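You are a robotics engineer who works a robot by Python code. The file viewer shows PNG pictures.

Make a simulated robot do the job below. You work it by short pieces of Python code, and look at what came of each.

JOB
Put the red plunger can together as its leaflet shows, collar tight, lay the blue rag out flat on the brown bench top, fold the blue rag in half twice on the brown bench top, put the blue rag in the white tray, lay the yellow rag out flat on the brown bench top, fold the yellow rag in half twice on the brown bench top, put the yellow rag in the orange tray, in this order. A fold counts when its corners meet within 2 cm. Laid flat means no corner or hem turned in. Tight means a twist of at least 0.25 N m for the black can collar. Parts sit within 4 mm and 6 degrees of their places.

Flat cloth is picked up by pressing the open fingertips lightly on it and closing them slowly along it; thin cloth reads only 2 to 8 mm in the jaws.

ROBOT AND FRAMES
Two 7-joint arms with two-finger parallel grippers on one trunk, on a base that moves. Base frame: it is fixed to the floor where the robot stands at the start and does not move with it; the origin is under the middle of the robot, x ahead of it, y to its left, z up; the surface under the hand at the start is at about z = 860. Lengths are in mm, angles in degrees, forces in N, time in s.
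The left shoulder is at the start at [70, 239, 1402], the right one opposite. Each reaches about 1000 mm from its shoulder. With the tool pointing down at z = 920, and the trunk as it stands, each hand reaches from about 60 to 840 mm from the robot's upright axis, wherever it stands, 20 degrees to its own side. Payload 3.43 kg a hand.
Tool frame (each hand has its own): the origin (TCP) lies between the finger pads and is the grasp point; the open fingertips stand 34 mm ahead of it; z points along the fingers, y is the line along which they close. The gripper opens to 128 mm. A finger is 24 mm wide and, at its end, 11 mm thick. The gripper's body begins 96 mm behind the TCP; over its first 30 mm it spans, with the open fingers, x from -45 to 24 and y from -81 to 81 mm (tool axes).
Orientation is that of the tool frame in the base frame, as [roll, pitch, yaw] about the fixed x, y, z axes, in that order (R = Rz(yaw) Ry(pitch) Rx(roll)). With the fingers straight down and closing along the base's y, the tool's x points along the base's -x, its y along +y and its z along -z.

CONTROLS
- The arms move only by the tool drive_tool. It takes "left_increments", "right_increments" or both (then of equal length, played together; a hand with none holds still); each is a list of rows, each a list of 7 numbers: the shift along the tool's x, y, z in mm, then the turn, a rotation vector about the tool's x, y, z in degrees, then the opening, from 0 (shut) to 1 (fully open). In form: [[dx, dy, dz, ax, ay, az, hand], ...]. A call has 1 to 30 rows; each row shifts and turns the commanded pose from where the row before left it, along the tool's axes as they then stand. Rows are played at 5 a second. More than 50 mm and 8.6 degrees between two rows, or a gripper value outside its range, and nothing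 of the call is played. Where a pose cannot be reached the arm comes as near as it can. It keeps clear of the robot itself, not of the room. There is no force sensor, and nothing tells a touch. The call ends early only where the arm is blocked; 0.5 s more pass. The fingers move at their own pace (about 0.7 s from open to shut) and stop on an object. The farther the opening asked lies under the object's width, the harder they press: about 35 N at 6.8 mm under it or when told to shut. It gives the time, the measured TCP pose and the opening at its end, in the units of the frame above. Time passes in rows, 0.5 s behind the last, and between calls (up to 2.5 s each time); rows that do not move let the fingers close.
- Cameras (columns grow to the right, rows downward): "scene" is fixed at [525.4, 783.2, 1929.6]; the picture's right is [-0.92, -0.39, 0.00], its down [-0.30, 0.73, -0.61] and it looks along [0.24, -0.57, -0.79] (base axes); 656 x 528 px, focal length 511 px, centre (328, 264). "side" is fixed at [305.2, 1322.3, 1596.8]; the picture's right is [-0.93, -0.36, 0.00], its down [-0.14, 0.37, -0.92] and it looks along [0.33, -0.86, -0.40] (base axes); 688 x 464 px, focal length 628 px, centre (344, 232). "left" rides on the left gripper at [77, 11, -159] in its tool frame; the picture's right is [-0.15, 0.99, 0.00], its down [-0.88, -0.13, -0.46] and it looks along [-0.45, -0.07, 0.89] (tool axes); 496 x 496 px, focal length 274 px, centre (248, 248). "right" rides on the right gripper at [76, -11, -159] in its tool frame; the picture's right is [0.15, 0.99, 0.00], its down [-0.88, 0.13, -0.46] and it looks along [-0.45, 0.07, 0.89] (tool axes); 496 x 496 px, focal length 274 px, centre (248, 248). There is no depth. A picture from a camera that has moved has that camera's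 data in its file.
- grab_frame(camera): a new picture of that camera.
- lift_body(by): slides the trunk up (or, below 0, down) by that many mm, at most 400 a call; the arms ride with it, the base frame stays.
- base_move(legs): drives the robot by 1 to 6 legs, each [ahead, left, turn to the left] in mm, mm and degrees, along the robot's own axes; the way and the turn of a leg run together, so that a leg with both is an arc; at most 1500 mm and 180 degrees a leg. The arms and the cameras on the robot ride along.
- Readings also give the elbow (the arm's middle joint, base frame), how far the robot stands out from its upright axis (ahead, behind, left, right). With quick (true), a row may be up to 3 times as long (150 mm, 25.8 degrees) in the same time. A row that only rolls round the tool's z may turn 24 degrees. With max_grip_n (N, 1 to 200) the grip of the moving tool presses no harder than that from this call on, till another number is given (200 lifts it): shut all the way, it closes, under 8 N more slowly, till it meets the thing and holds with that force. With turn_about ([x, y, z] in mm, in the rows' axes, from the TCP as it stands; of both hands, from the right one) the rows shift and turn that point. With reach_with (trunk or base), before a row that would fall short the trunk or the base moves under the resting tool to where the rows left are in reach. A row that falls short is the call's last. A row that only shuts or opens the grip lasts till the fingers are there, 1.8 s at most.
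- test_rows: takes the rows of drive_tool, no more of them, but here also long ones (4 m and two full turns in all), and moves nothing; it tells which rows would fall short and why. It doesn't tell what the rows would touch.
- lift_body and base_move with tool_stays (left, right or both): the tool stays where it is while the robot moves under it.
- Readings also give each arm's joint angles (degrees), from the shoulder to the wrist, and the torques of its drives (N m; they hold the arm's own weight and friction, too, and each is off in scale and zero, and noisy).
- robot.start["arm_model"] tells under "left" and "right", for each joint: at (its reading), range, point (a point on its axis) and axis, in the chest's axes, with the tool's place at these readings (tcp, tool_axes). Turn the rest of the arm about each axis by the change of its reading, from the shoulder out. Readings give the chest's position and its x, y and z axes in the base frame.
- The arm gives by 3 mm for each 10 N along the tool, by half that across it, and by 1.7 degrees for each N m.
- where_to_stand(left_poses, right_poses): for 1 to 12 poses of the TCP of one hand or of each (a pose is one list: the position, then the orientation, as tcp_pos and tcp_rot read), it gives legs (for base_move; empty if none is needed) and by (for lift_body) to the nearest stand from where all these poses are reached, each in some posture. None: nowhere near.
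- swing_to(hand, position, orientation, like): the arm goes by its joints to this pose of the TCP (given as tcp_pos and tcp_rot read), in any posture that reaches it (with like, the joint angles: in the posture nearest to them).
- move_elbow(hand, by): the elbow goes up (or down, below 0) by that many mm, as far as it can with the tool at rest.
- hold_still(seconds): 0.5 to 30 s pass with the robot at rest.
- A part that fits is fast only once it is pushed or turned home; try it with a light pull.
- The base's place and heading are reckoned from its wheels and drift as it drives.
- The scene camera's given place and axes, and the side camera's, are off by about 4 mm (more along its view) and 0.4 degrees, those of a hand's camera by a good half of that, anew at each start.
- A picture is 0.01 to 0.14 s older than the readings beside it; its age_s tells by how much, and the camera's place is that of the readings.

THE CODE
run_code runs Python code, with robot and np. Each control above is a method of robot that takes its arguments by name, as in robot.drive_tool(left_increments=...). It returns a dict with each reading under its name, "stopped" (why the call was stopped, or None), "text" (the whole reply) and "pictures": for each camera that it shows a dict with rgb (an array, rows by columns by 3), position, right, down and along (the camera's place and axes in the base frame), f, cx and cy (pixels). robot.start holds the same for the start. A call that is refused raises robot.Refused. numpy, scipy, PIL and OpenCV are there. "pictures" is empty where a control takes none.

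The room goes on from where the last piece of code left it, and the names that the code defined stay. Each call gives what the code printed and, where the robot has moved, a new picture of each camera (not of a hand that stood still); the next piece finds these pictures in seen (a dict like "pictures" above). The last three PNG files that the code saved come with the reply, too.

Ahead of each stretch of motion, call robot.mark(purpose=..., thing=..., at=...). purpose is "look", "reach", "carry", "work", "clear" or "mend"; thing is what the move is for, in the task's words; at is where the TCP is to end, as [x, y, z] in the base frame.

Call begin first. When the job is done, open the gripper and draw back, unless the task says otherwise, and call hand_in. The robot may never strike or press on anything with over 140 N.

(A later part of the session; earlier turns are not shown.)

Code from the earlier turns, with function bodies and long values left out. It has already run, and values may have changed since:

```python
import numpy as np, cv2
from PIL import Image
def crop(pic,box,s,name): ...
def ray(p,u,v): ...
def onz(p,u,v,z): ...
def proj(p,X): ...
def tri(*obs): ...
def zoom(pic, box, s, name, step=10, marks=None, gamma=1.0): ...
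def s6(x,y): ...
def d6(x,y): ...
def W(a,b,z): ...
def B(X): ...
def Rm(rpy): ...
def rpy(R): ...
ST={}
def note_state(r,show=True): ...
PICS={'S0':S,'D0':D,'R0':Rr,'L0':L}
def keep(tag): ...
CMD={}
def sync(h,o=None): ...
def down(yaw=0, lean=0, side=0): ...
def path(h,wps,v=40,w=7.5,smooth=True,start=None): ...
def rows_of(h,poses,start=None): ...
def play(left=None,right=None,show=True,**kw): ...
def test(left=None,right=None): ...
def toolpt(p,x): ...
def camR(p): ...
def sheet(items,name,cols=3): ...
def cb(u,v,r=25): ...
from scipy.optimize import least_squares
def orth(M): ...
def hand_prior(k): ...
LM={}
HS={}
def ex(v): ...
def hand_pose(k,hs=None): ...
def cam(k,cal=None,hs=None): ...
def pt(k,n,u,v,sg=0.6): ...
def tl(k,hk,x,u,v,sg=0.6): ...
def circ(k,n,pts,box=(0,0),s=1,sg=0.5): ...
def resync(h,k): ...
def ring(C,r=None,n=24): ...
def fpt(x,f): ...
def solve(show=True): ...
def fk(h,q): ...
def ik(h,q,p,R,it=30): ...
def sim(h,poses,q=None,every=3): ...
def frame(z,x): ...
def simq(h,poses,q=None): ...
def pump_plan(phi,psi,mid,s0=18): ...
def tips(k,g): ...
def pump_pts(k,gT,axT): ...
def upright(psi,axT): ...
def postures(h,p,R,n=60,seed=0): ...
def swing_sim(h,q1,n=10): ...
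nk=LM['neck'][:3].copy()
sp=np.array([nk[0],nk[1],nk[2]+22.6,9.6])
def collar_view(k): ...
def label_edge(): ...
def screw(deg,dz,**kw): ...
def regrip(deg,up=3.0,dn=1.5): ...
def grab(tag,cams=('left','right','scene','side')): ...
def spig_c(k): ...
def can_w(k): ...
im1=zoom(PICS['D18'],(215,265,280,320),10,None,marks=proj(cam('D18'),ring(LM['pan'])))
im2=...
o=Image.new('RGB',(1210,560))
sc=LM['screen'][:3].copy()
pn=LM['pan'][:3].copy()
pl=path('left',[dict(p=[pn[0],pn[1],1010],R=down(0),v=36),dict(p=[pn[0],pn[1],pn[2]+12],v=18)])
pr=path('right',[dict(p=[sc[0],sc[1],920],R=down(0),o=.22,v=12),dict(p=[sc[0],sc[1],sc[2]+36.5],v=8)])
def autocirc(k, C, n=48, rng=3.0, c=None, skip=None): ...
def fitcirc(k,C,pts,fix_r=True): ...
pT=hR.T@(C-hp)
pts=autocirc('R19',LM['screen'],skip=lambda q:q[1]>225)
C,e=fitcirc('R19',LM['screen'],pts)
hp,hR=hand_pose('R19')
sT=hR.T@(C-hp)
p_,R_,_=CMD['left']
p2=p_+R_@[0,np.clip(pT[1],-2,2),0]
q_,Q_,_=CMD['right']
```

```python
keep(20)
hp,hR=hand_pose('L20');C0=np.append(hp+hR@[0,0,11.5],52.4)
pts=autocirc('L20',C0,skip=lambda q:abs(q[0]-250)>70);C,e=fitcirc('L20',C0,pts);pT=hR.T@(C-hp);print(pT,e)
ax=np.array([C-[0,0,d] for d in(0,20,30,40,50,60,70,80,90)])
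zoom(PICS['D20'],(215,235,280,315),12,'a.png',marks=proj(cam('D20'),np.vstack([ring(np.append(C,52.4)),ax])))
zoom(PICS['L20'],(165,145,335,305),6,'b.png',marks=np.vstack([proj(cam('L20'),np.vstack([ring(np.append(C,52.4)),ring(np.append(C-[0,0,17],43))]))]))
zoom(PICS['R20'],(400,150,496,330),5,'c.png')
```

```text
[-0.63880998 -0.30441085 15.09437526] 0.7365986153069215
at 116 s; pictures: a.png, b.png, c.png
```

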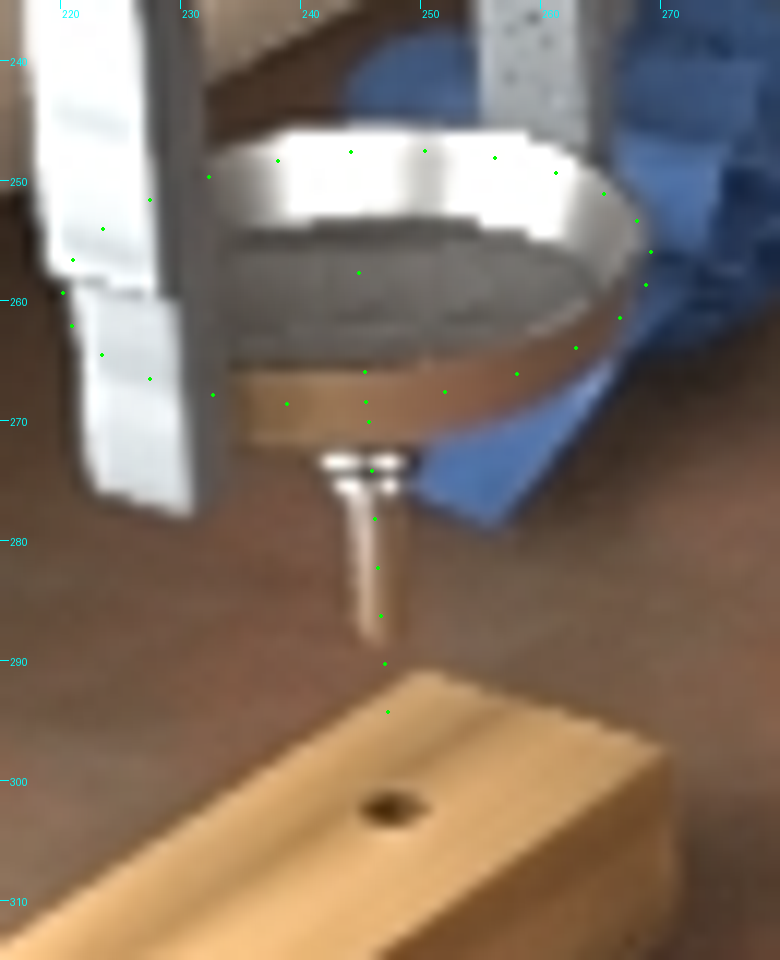

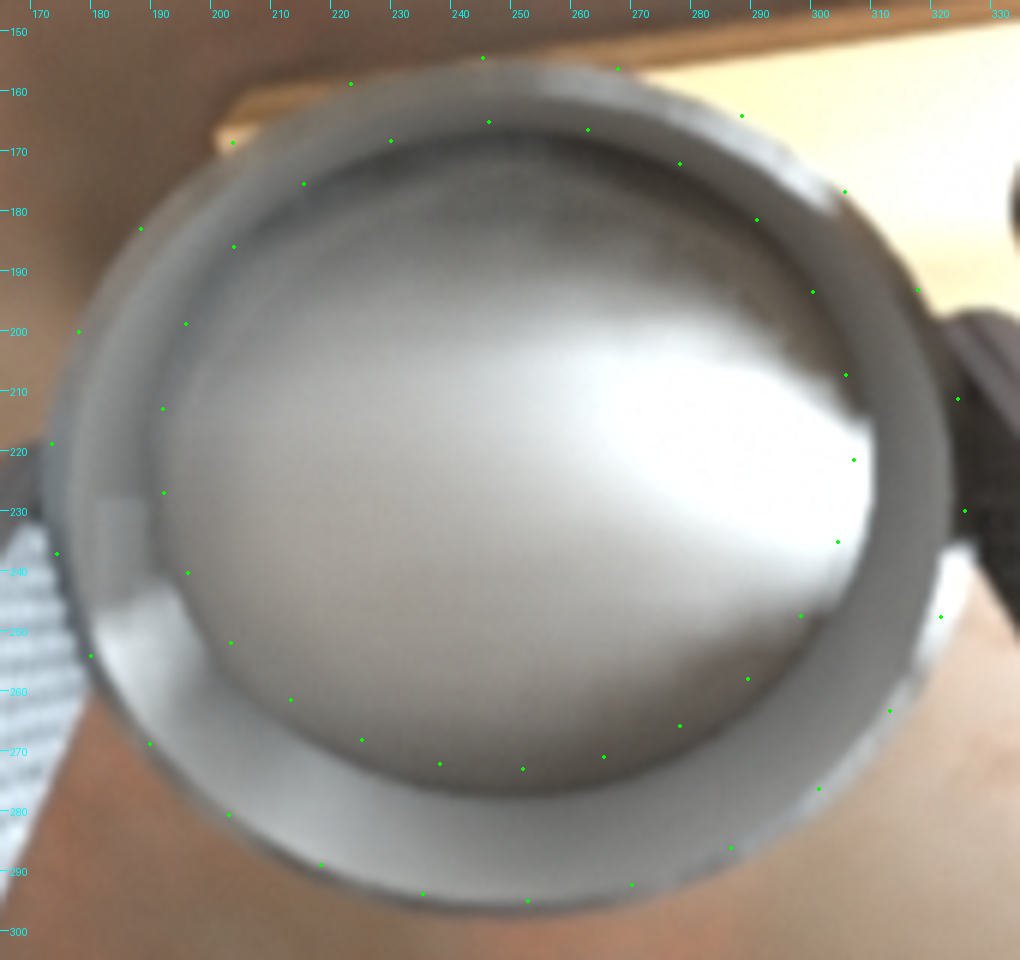

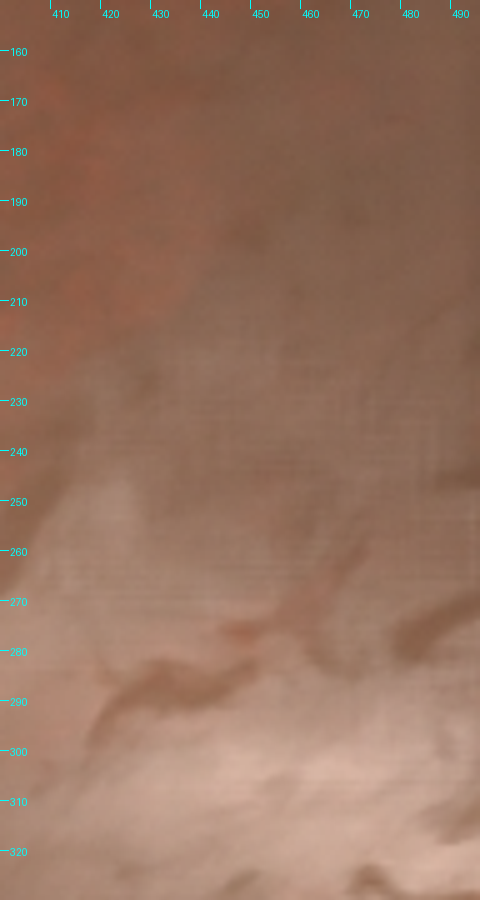

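```python
pT=np.array([-0.5,0,11.])
pre=np.array([nk[0],nk[1],1104.])-down(0)[:,0]*58
pl=path('left',[dict(p=(CMD['left'][0]+pre)/2+[0,0,35],v=28),dict(p=pre,v=28)])
pr=path('right',[dict(p=W(655,150,1110),R=down(30),v=42)])
r=play(left=pl,right=pr)
```

```text
t 119.5 stopped None
  left [759.2, 324.2, 1103.3] bench [ 695.3  445.1 1103.3] [179.9, 0.0, 170.6] gap 103.0 q [76.3, 45.8, -84.1, 128.6, -100.1, 92.7, -97.7] elb [ 610.  775. 1333.]
  right [672.3, 41.2, 1109.1] bench [ 656.3  151.6 1109.1] [-179.8, 0.0, -159.3] gap 12.6 q [75.1, 31.0, -83.0, 130.9, 79.5, -97.9, 67.9] elb [ 666. -185. 1307.]
  err left [ 1.7  1.3 -0.7] [0.1 0.  0.1] tq [15.05, 3.59, 13.03, 1.8, 0.09, -0.03, -0.08]
  err right [ 1.3  1.6 -0.9] [-0.17 -0.1   0.2 ] tq [23.58, 2.17, 7.8, 1.68, -0.15, 0.23, 0.02]
at 119 s; pictures: scene, right, left, side
```

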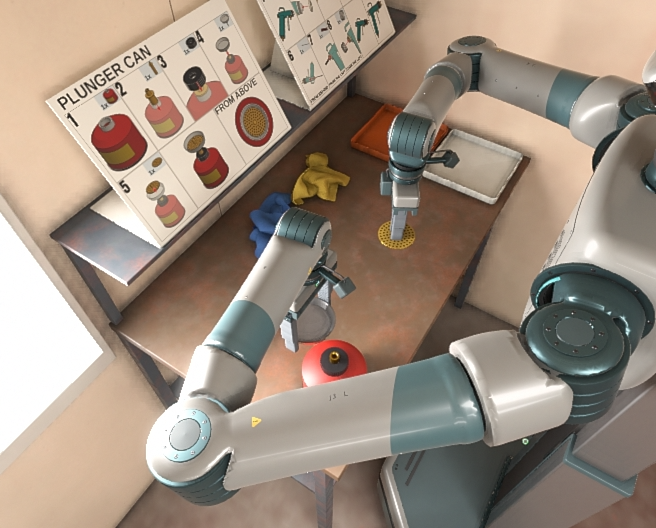

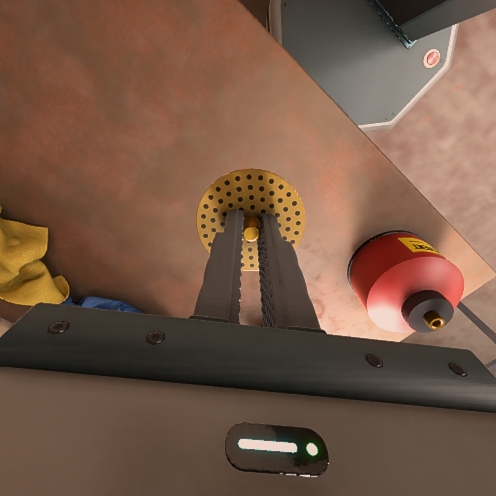

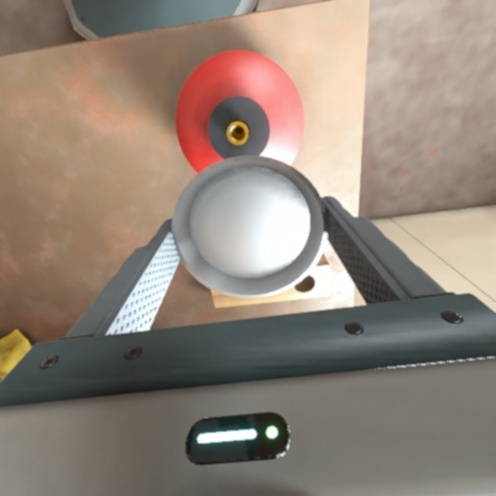

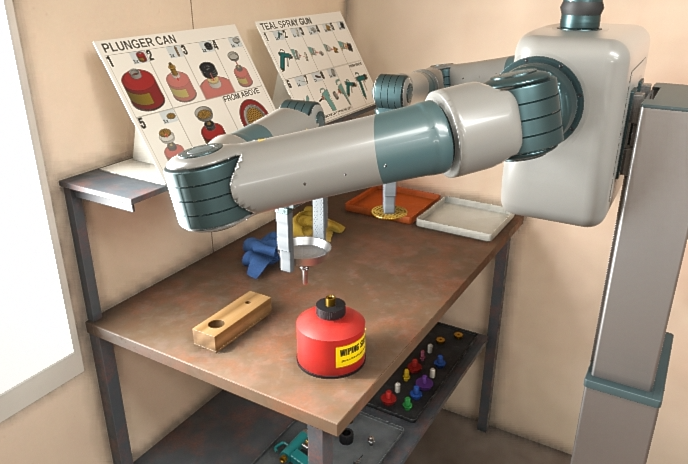

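```python
keep(21)
hp,hR=hand_pose('L21');print(hp,CMD['left'][0],rpy(hR))
ct=np.array([nk[0],nk[1],983.3,28.8])
X=np.vstack([ring(sp,n=12),ring(ct),ring(LM['shoulder'],n=36)])
u0,v0=proj(cam('L21'),sp[:3]).astype(int)
zoom(PICS['L21'],(u0-70,v0-75,u0+70,v0+55),7,'a.png',marks=proj(cam('L21'),X),gamma=.8)
ax=np.array([hp+hR@(pT+[0,0,d]) for d in(0,20,30,40,50,60,70,80)])
zoom(PICS['D21'],(275,225,360,320),10,'b.png',marks=proj(cam('D21'),np.vstack([ring(np.append(ax[0],52)),ax,ring(sp,n=8)])))
```

```text
[ 758.8159018   324.27809357 1103.59231611] [ 757.26470468  323.19033069 1104.        ] [179.9  -0.  170.6]
at 119 s; pictures: a.png, b.png
```

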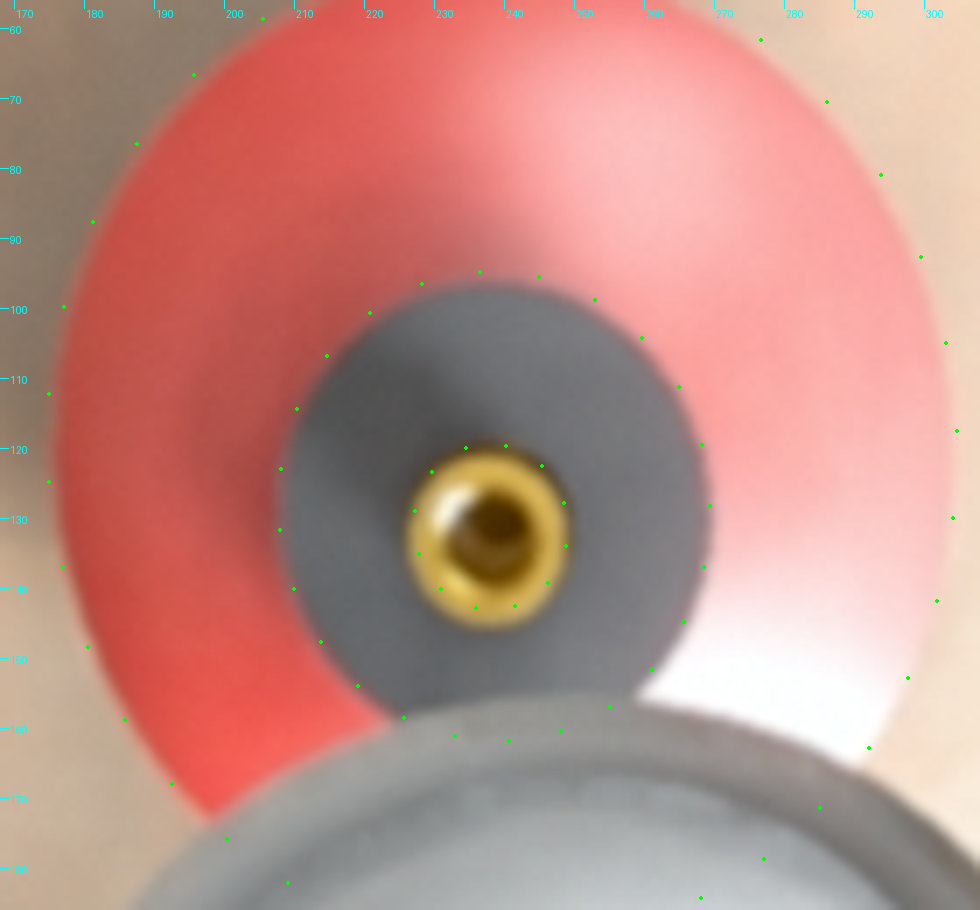

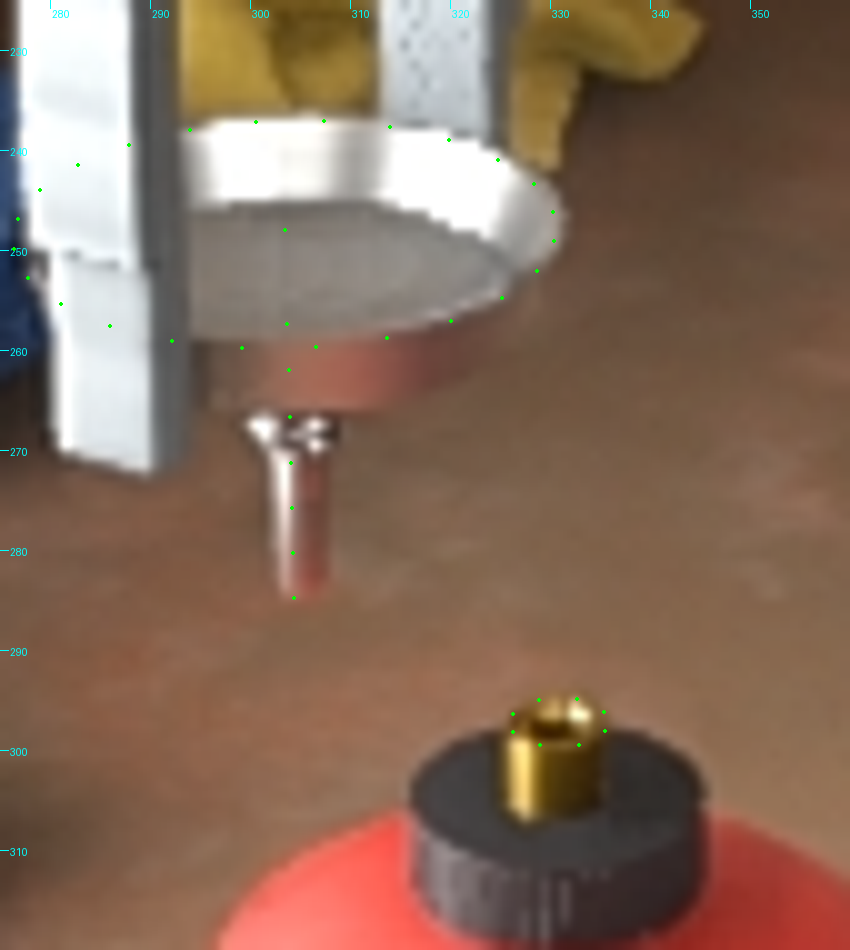

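```python
spw=onz(cam('L21'),237.86,133.14,1001);stem=hp+hR@(pT+[0,0,79]);d=spw-stem;print(spw,stem,d)
r=play(left=path('left',[dict(d=[d[0],d[1],-5],v=22),dict(d=[0,0,-3.5],n=1)]))
```

```text
[ 701.27062668  332.11922746 1001.        ] [ 759.25949971  324.29887771 1013.59202284] [-57.98887303   7.82034974 -12.59202284]
t 120.9 stopped None
  left [699.7, 332.0, 1093.9] bench [ 635.3  442.9 1093.9] [179.9, 0.0, 170.6] gap 103.0 q [73.8, 46.8, -85.0, 138.4, -102.7, 93.6, -89.1] elb [ 602.  780. 1316.]
  right [672.3, 41.2, 1109.0] bench [ 656.3  151.6 1109. ] [-179.8, 0.0, -159.3] gap 12.6 q [75.1, 31.0, -83.0, 130.9, 79.5, -97.9, 67.9] elb [ 666. -186. 1309.]
  err left [ 0.3  1.  -1.6] [0.1 0.  0.1] tq [13.45, 4.27, 11.26, 2.5, -0.04, -0.23, -0.17]
at 121 s; pictures: scene, left, side
```

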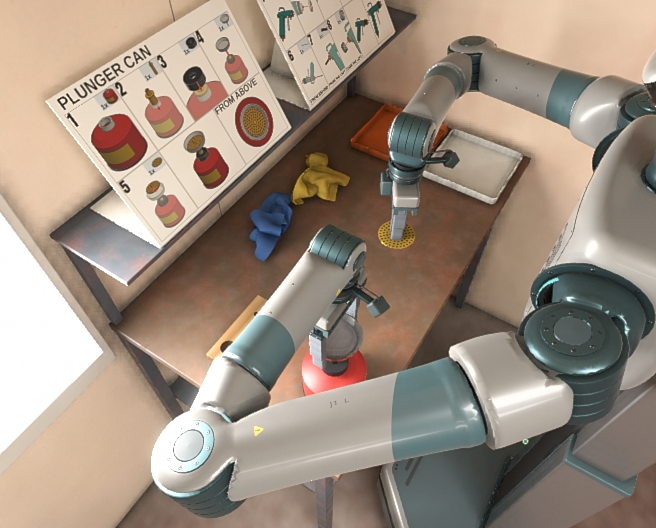

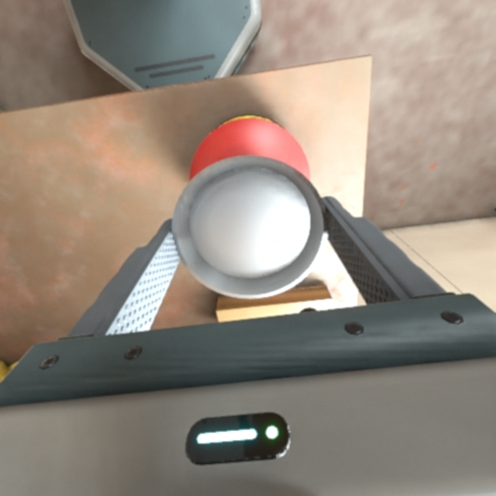

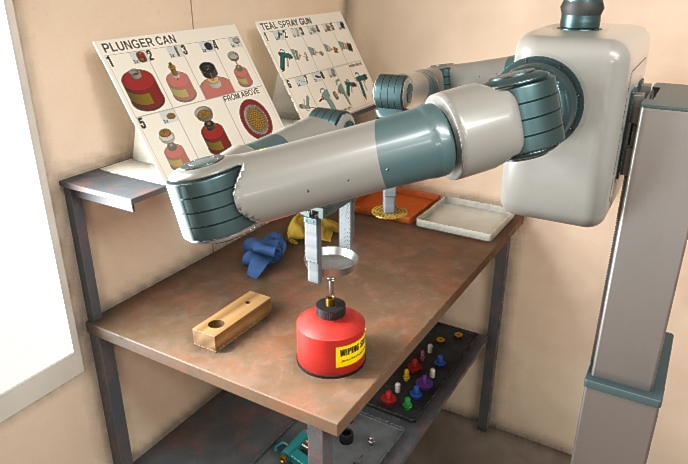

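```python
grab(22)
hp,hR=hand_pose('L22');print(hp,CMD['left'][0])
ax=np.array([spw*[1,1,0]+[0,0,z] for z in(1001,1006,1015,1025,1035)])
im1=zoom(PICS['D22'],(310,262,352,312),15,None,marks=proj(cam('D22'),ax-[1.2,0,0]))
im2=zoom(PICS['R22'],(410,295,470,350),12,None,marks=proj(cam('R22'),ax-[1.2,0,0]))
o=Image.new('RGB',(1350,750));o.paste(im1,(0,0));o.paste(im2,(630,0));o.save('a.png')
st=hp+hR@(pT+[0,0,79])
zoom(PICS['L22'],(165,100,335,305),5,'b.png',marks=proj(cam('L22'),ring(np.array([st[0],st[1],945.3,68.2]),n=48)))
```

```text
[ 700.53131036  332.52613162 1094.2878903 ] [ 699.27583166  331.01068043 1095.5       ]
at 121 s; pictures: a.png, b.png
```

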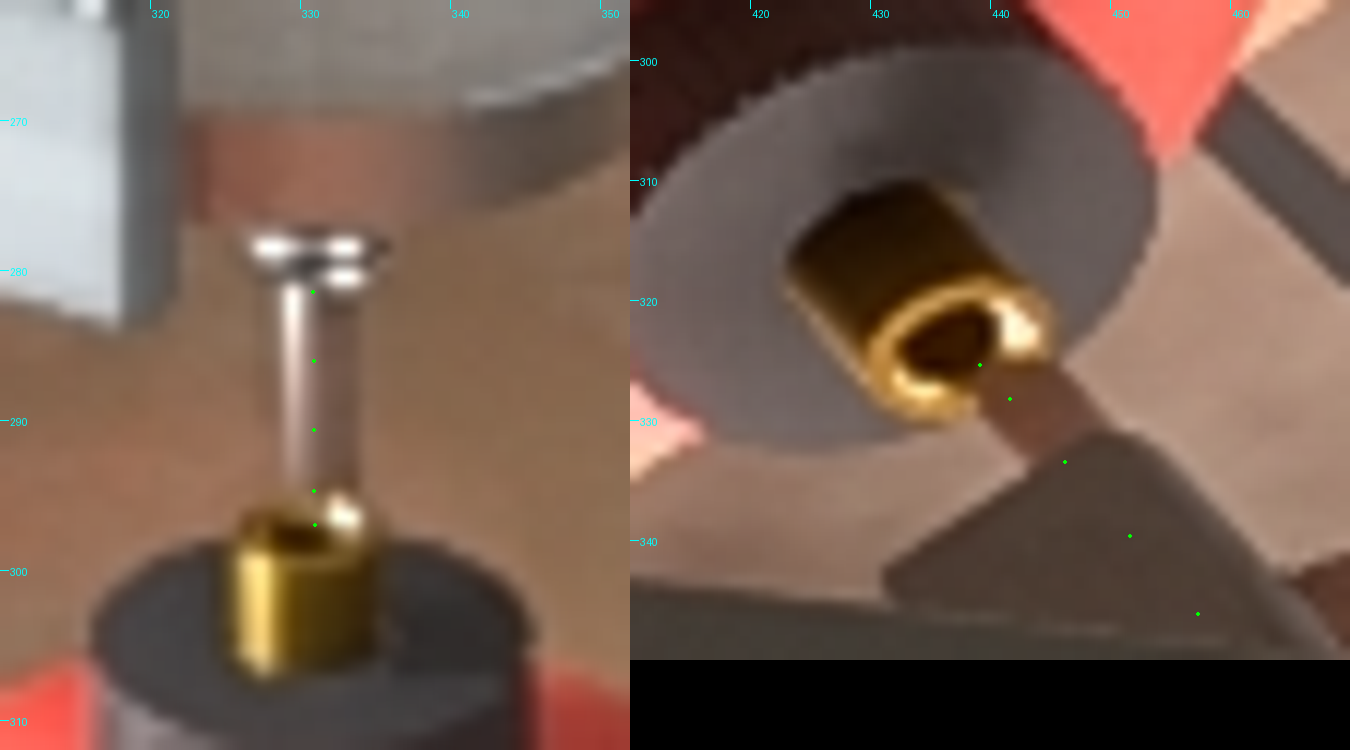

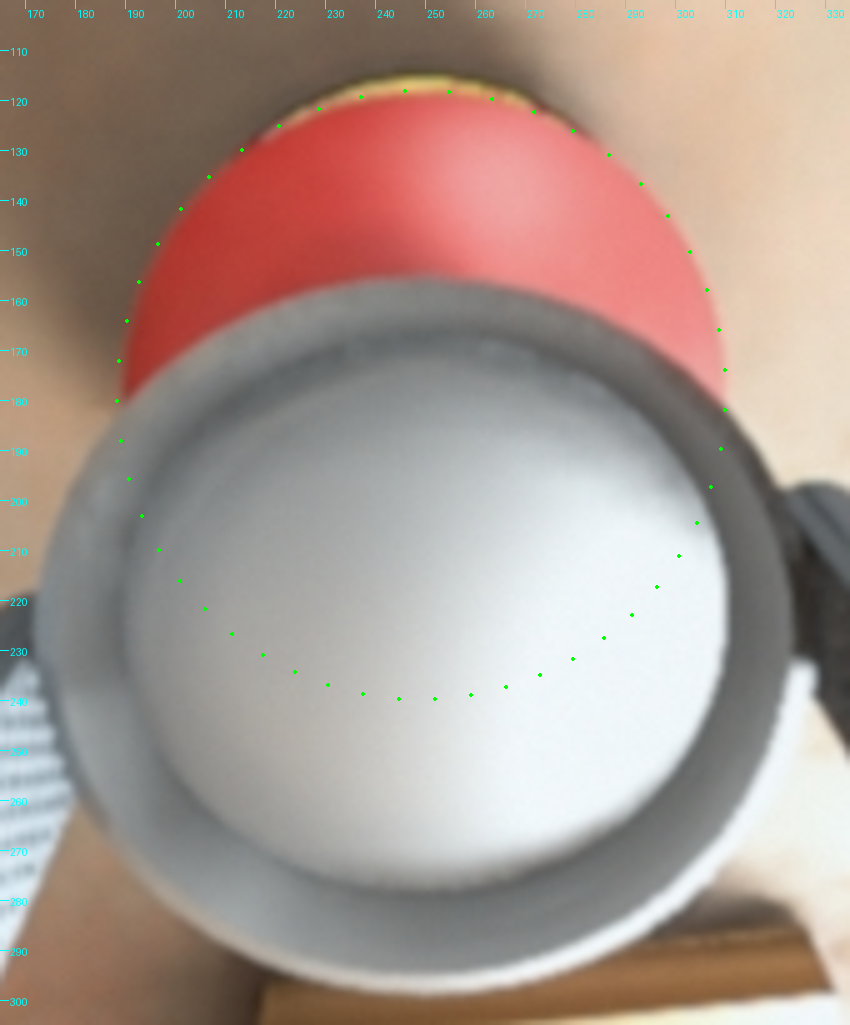

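```python
robot.mark(purpose='carry',thing='steel pan onto the pump',at=[701,332,1056])
r=play(left=path('left',[dict(d=W(2.2,0.4,0),n=1),dict(d=[0,0,-8],v=4),dict(d=[0,0,-26],v=7)]))
```

```text
t 122.8 stopped None
  left [701.4, 331.5, 1060.9] bench [ 637.1  442.7 1060.9] [-180.0, 0.0, 170.6] gap 103.0 q [70.2, 46.9, -87.0, 136.5, -107.9, 91.8, -90.7] elb [ 595.  780. 1298.]
  right [672.2, 41.2, 1109.1] bench [ 656.2  151.6 1109.1] [-179.8, 0.0, -159.3] gap 12.6 q [75.1, 31.0, -83.0, 130.9, 79.5, -97.9, 67.9] elb [ 668. -181. 1308.]
  err left [-0.2  0.4 -0.6] [-0.  -0.   0.1] tq [13.02, 6.01, 11.5, 3.19, -0.04, -0.24, -0.16]
at 123 s; pictures: scene, left, side
```

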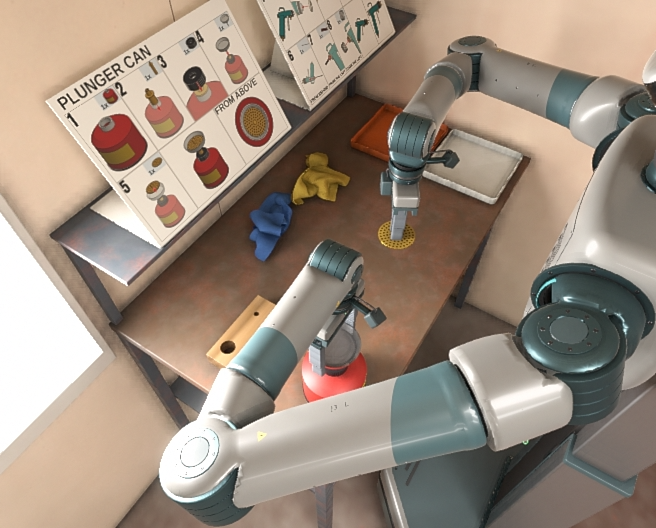

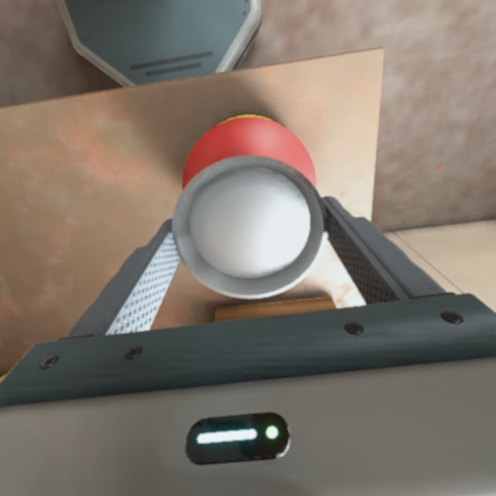

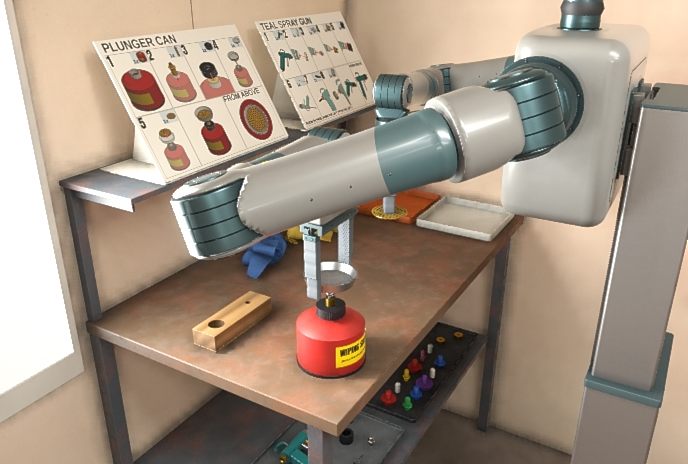

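```python
grab(23)
def panview(k):
    hp,hR=hand_pose('L'+k);print(hp,CMD['left'][0])
    im1=zoom(PICS['D'+k],(298,255,364,320),10,None,marks=proj(cam('D'+k),ring(np.append(hp+hR@pT,52))))
    im2=zoom(PICS['R'+k],(405,285,475,350),10,None)
    o=Image.new('RGB',(1360,650));o.paste(im1,(0,0));o.paste(im2,(660,0));o.save('a.png')
panview('23')
```

```text
[ 701.98793723  332.30939785 1061.10907663] [ 701.51167903  331.04208994 1061.5       ]
at 123 s; pictures: a.png
```

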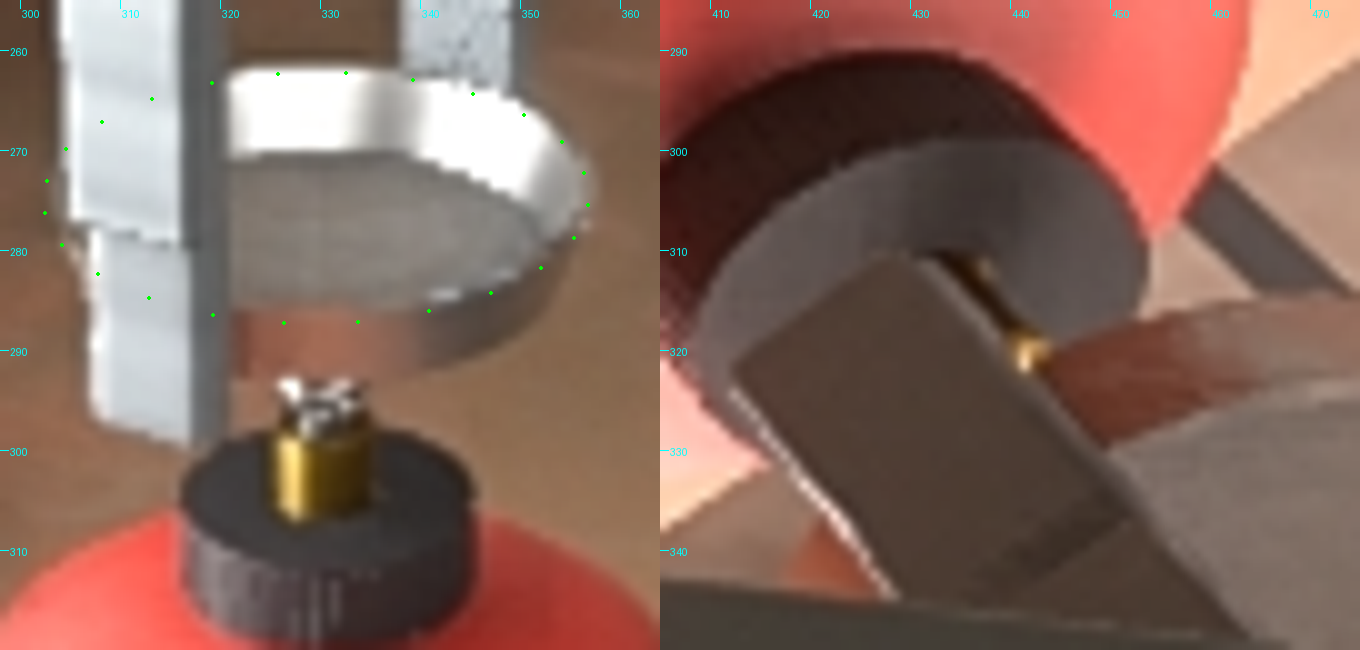

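```python
robot.mark(purpose='work',thing='steel pan: press home',at=[701,332,1056])
r=play(left=path('left',[dict(d=[0,0,-9],v=3)]))
grab(24);panview('24')
```

```text
t 123.9 stopped None
  left [701.5, 331.6, 1054.2] bench [ 637.1  442.8 1054.2] [179.8, 0.1, 170.6] gap 103.0 q [70.0, 46.8, -88.2, 136.1, -109.0, 91.1, -90.8] elb [ 597.  779. 1297.]
  right [672.1, 43.0, 1109.7] bench [ 655.8  153.3 1109.7] [-179.8, 0.0, -159.3] gap 12.6 q [75.0, 31.0, -83.1, 130.8, 79.3, -97.8, 67.8] elb [ 668. -181. 1308.]
  err left [-0.1  0.5  1.7] [ 0.2 -0.1  0.1] tq [11.99, 4.25, 9.1, 3.16, 0.14, -0.61, -0.09]
[ 701.94013714  332.48163492 1054.89705601] [ 701.51167903  331.04208994 1052.5       ]
at 124 s; pictures: scene, left, side, a.png
```

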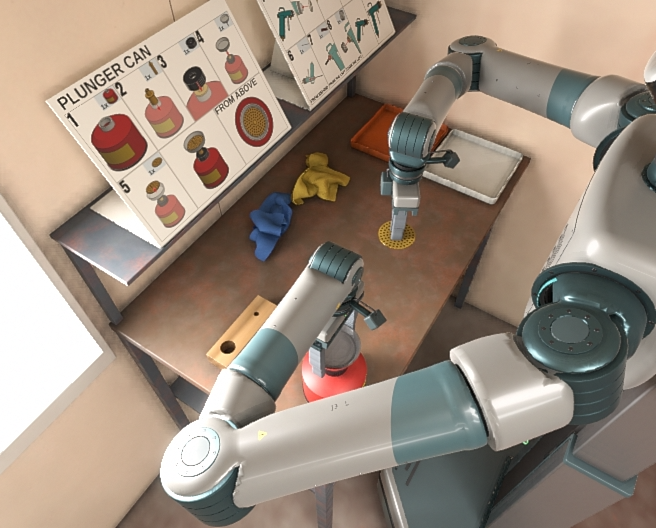

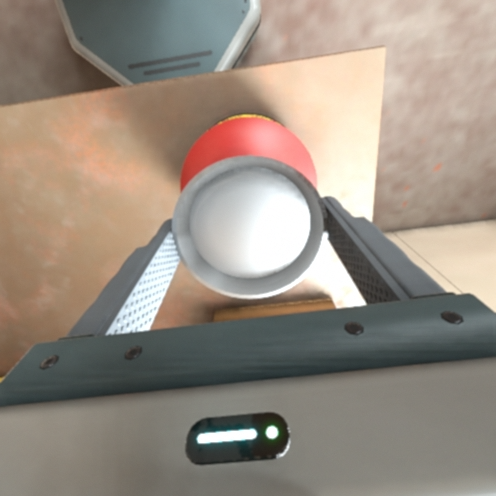

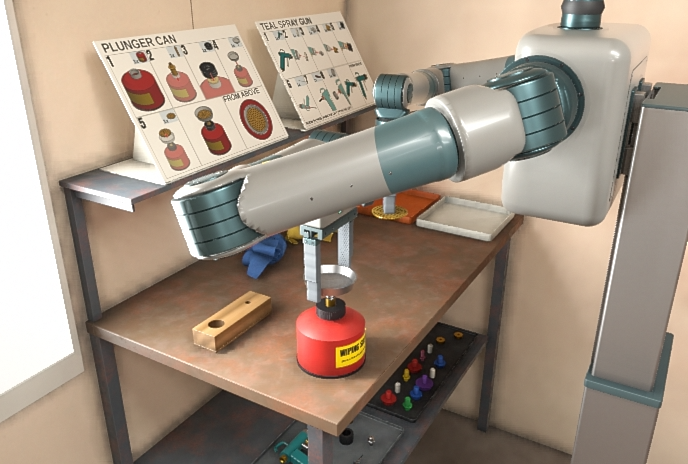

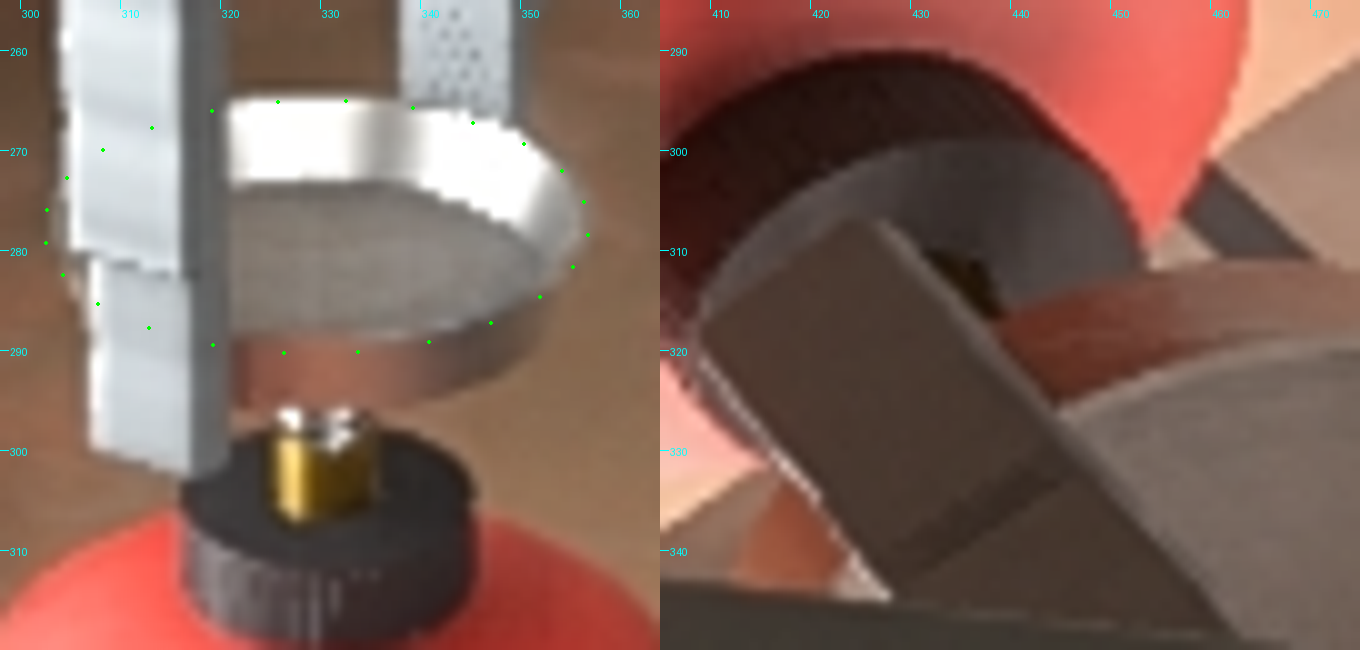

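```python
def rim_v(k):
    im=PICS[k]['rgb'].astype(float).mean(2)[250:285,325:332].mean(1);g=np.diff(im);i=np.argmax(g);w=np.clip(g[i-1:i+2],0,None);return round(250+i+1+(w[2]-w[0])/w.sum(),2)
r=play(left=path('left',[dict(d=[0,0,-5],v=2.5)]));grab(25,('side','left'))
r=play(left=path('left',[dict(d=[0,0,10.5],v=3.5)]));grab(26)
print([rim_v(k) for k in('D23','D24','D25','D26')],[hand_pose(k)[0].round(1) for k in('L23','L24','L25','L26')])
sheet([(k,(305,255,360,320),7) for k in('D24','D25','D26')],'a.png',3)
```

```text
t 124.6 stopped None
  left [701.7, 331.5, 1054.2] bench [ 637.4  442.8 1054.2] [179.9, 0.2, 170.5] gap 103.0 q [70.0, 46.8, -88.2, 135.8, -109.0, 91.0, -91.0] elb [ 599.  777. 1297.]
  right [670.4, 42.4, 1110.5] bench [ 654.2  152.5 1110.5] [-179.8, 0.0, -159.3] gap 12.6 q [74.9, 31.0, -83.2, 130.7, 79.2, -97.8, 67.7] elb [ 668. -181. 1308.]
  err left [0.1 0.5 6.7] [ 0.1 -0.2  0. ] tq [9.15, 4.98, 6.24, 0.71, -0.37, -0.84, -0.16]
t 125.8 stopped None
  left [701.3, 331.2, 1057.4] bench [ 637.   442.4 1057.4] [-179.9, 0.0, 170.5] gap 103.0 q [70.3, 46.8, -87.9, 136.3, -108.5, 91.1, -90.7] elb [ 597.  778. 1300.]
  right [672.2, 41.1, 1110.9] bench [ 656.2  151.5 1110.9] [-179.8, 0.0, -159.3] gap 12.6 q [75.0, 31.0, -83.1, 130.9, 79.4, -97.8, 67.9] elb [ 668. -183. 1309.]
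  err left [-0.2  0.1 -0.6] [-0.1  0.   0. ] tq [13.51, 5.81, 12.1, 3.72, 0.12, -0.08, -0.11]
[np.float64(261.69), np.float64(264.69), np.float64(264.69), np.float64(263.16)] [array([ 702. ,  332.3, 1061.1]), array([ 701.9,  332.5, 1054.9]), array([ 702.1,  332.4, 1054.9]), array([ 701.5,  332. , 1058.5])]
at 126 s; pictures: scene, side, a.png
```

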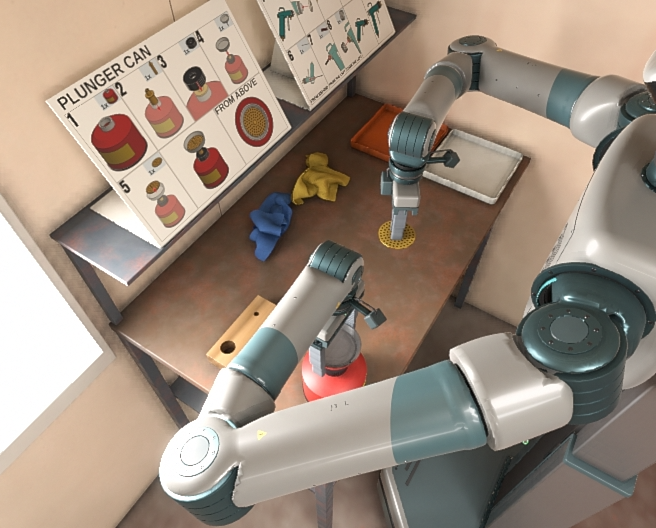

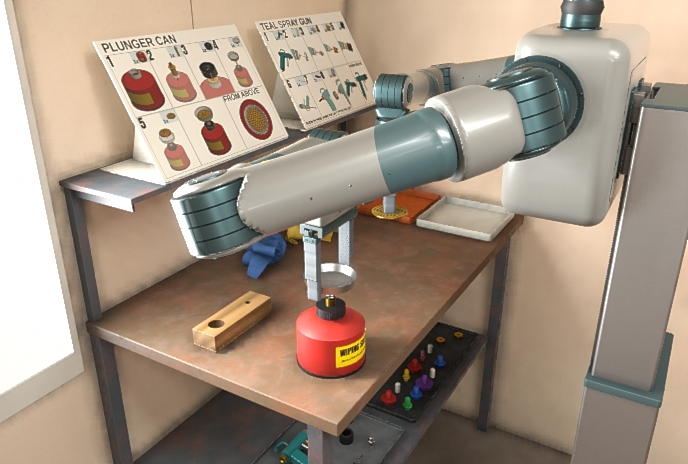

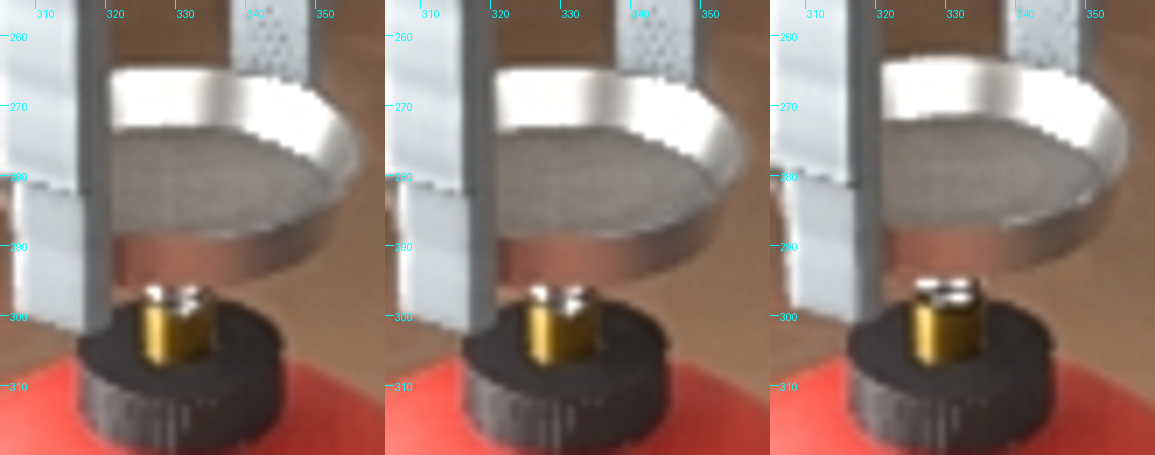

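```python
z_stop=1055.2   # commanded height at which the spring touches
p_=CMD['left'][0].copy()
def at(z): return dict(p=[p_[0],p_[1],z])
r=play(left=path('left',[dict(at(z_stop+39),v=13),dict(n=1),dict(at(z_stop+29),v=5),dict(at(z_stop+3),v=9)]))
if r['left_tcp_pos'][2]<z_stop+7:
    r=play(left=path('left',[dict(at(z_stop-13.5),v=4)]));grab(27,('side','left'))
    r=play(left=path('left',[dict(at(z_stop),v=5),dict(at(z_stop+1.6),n=1)]));grab(28)
    print([rim_v(k) for k in('D24','D27','D28')],[hand_pose(k)[0].round(1) for k in('L24','L27','L28')])
    sheet([(k,(305,255,360,320),7) for k in('D24','D27','D28')]+[(k,(170,145,330,305),2.4) for k in('L24','L27','L28')],'a.png',3)
```

```text
t 128.2 stopped None
  left [701.4, 331.5, 1057.0] bench [ 637.1  442.7 1057. ] [180.0, 0.0, 170.5] gap 103.0 q [69.9, 46.8, -87.5, 136.3, -108.5, 91.4, -90.8] elb [ 598.  780. 1299.]
  right [672.3, 41.3, 1110.7] bench [ 656.3  151.7 1110.7] [-179.8, 0.0, -159.3] gap 12.6 q [75.0, 31.0, -83.1, 130.9, 79.3, -97.8, 67.9] elb [ 668. -183. 1309.]
  err left [-0.2  0.4 -1.2] [0. 0. 0.] tq [13.01, 5.18, 11.46, 3.4, -0.01, -0.24, -0.19]
t 129.8 stopped None
  left [702.7, 331.4, 1051.7] bench [ 638.4  442.8 1051.7] [-179.9, 0.4, 170.5] gap 103.1 q [69.0, 46.9, -87.8, 135.6, -109.8, 90.9, -91.4] elb [ 594.  779. 1292.]
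  right [670.8, 42.0, 1108.9] bench [ 654.7  152.1 1108.9] [-179.8, 0.0, -159.3] gap 12.6 q [74.9, 31.0, -83.2, 130.6, 79.3, -97.7, 67.7] elb [ 668. -183. 1309.]
  err left [ 1.1  0.5 10. ] [-0.1 -0.4 -0. ] tq [7.94, 5.29, 3.46, -0.21, -0.49, -0.53, -0.19]
t 131.2 stopped None
  left [702.1, 330.8, 1056.1] bench [ 637.9  442.1 1056.1] [180.0, -0.2, 170.5] gap 103.0 q [69.6, 46.8, -87.4, 136.2, -108.7, 91.5, -91.0] elb [ 596.  781. 1294.]
  right [671.5, 41.9, 1109.9] bench [ 655.4  152.2 1109.9] [-179.8, 0.0, -159.3] gap 12.6 q [75.0, 31.0, -83.1, 130.9, 79.4, -97.8, 67.9] elb [ 668. -183. 1309.]
  err left [ 0.6 -0.1 -0.7] [0.  0.2 0. ] tq [13.62, 5.05, 12.02, 3.31, 0.1, -0.06, -0.16]
[np.float64(264.69), np.float64(264.64), np.float64(262.34)] [array([ 701.9,  332.5, 1054.9]), array([ 702.7,  332.4, 1051.3]), array([ 702.1,  332.2, 1055.9])]
at 131 s; pictures: scene, side, a.png
```

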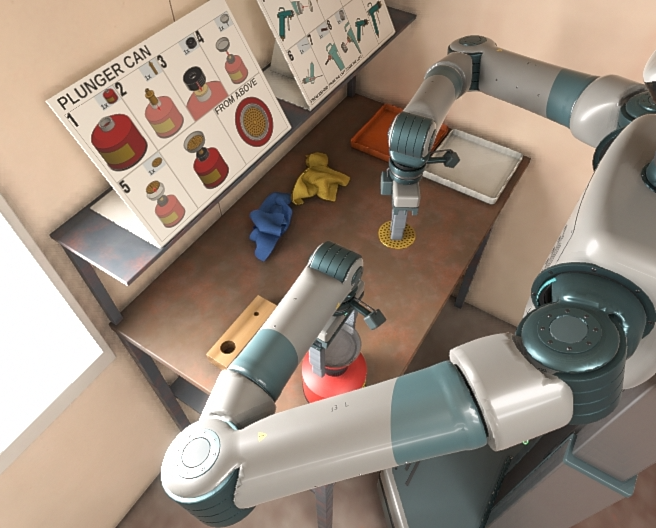

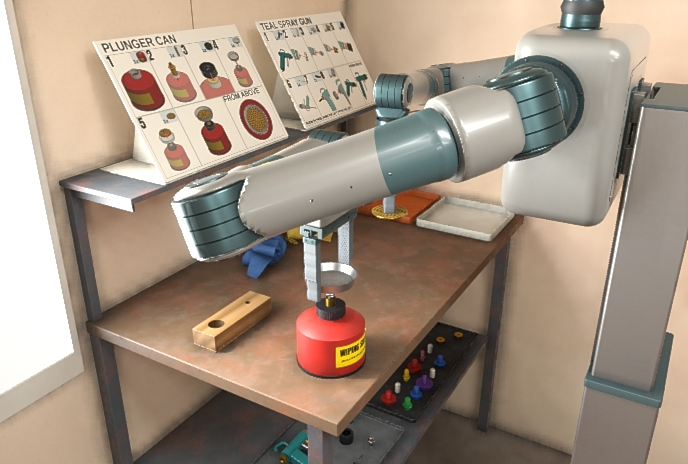

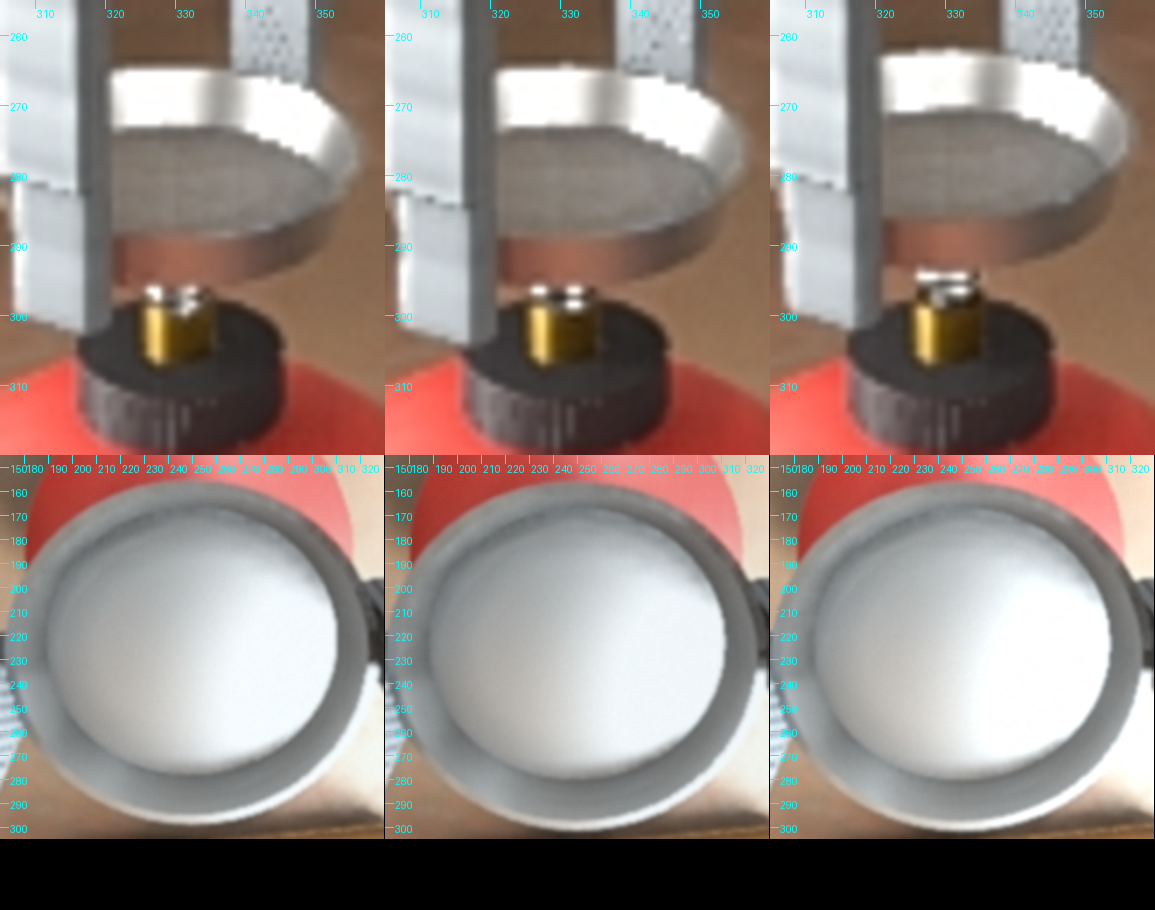

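```python
r=play(left=path('left',[dict(d=[0,0,-7.5],v=4)]))
grab(29,('side',));print(rim_v('D29'))
robot.mark(purpose='clear',thing='steel pan',at=W(740,660,1140).round().tolist())
p_,R_,_=CMD['left']
pl=[(p_,R_,1.0)]+path('left',[dict(d=[0,0,12],n=1),dict(d=[0,0,50],v=28),dict(p=W(740,660,1140),v=42)],start=(p_,R_,1.0))
r=play(left=pl)
robot.mark(purpose='carry',thing='brass screen into the pan',at=[701,332,1067])
resync('right','R28')
Rs=down(50)
r=play(right=path('right',[dict(p=W(640,400,1115),R=Rs,v=42),dict(p=np.array([701,332.3,1096])-Rs@[0.9,0.1,0],v=22)]))
```

```text
t 132.1 stopped None
  left [701.5, 331.5, 1051.4] bench [ 637.2  442.7 1051.4] [-179.8, 0.2, 170.6] gap 103.0 q [69.0, 46.9, -87.7, 135.9, -109.8, 91.1, -91.2] elb [ 595.  778. 1293.]
  right [671.4, 41.9, 1109.8] bench [ 655.3  152.1 1109.8] [-179.8, 0.0, -159.3] gap 12.6 q [75.0, 31.0, -83.1, 130.9, 79.4, -97.8, 67.9] elb [ 668. -183. 1309.]
  err left [-0.1  0.4  2.1] [-0.2 -0.2  0.1] tq [11.99, 5.92, 9.57, 3.54, 0.2, -0.19, -0.06]
264.69
t 135.2 stopped None
  left [837.5, 530.9, 1139.3] bench [ 738.4  661.8 1139.3] [-179.7, 0.1, 170.6] gap 127.8 q [78.8, 69.7, -80.0, 115.7, -93.9, 90.8, -134.1] elb [ 476.  881. 1374.]
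  right [671.6, 42.3, 1109.6] bench [ 655.4  152.6 1109.6] [-179.8, 0.0, -159.3] gap 12.6 q [75.2, 31.0, -82.9, 131.0, 79.8, -97.9, 67.9] elb [ 667. -185. 1307.]
  err left [-1.6  1.8 -0.7] [-0.3 -0.1  0.1] tq [11.8, 6.66, 13.29, 1.6, -0.02, -0.13, -0.06]
t 137.7 stopped None
  left [839.3, 530.7, 1138.1] bench [ 740.2  661.9 1138.1] [-179.8, 0.2, 170.6] gap 127.8 q [78.7, 69.5, -80.2, 115.8, -94.2, 90.8, -133.8] elb [ 478.  880. 1376.]
  right [701.8, 334.7, 1095.1] bench [ 636.9  445.9 1095.1] [-179.9, 0.2, -139.6] gap 12.6 q [75.8, -9.4, -87.9, 99.2, 76.3, -96.3, 57.3] elb [ 699.  108. 1302.]
  err right [-0.3  1.9 -0.9] [ 0.09 -0.21 -0.1 ] tq [24.0, -4.1, 9.4, 2.43, -0.12, 0.25, 0.1]
at 138 s; pictures: scene, right, left, side
```

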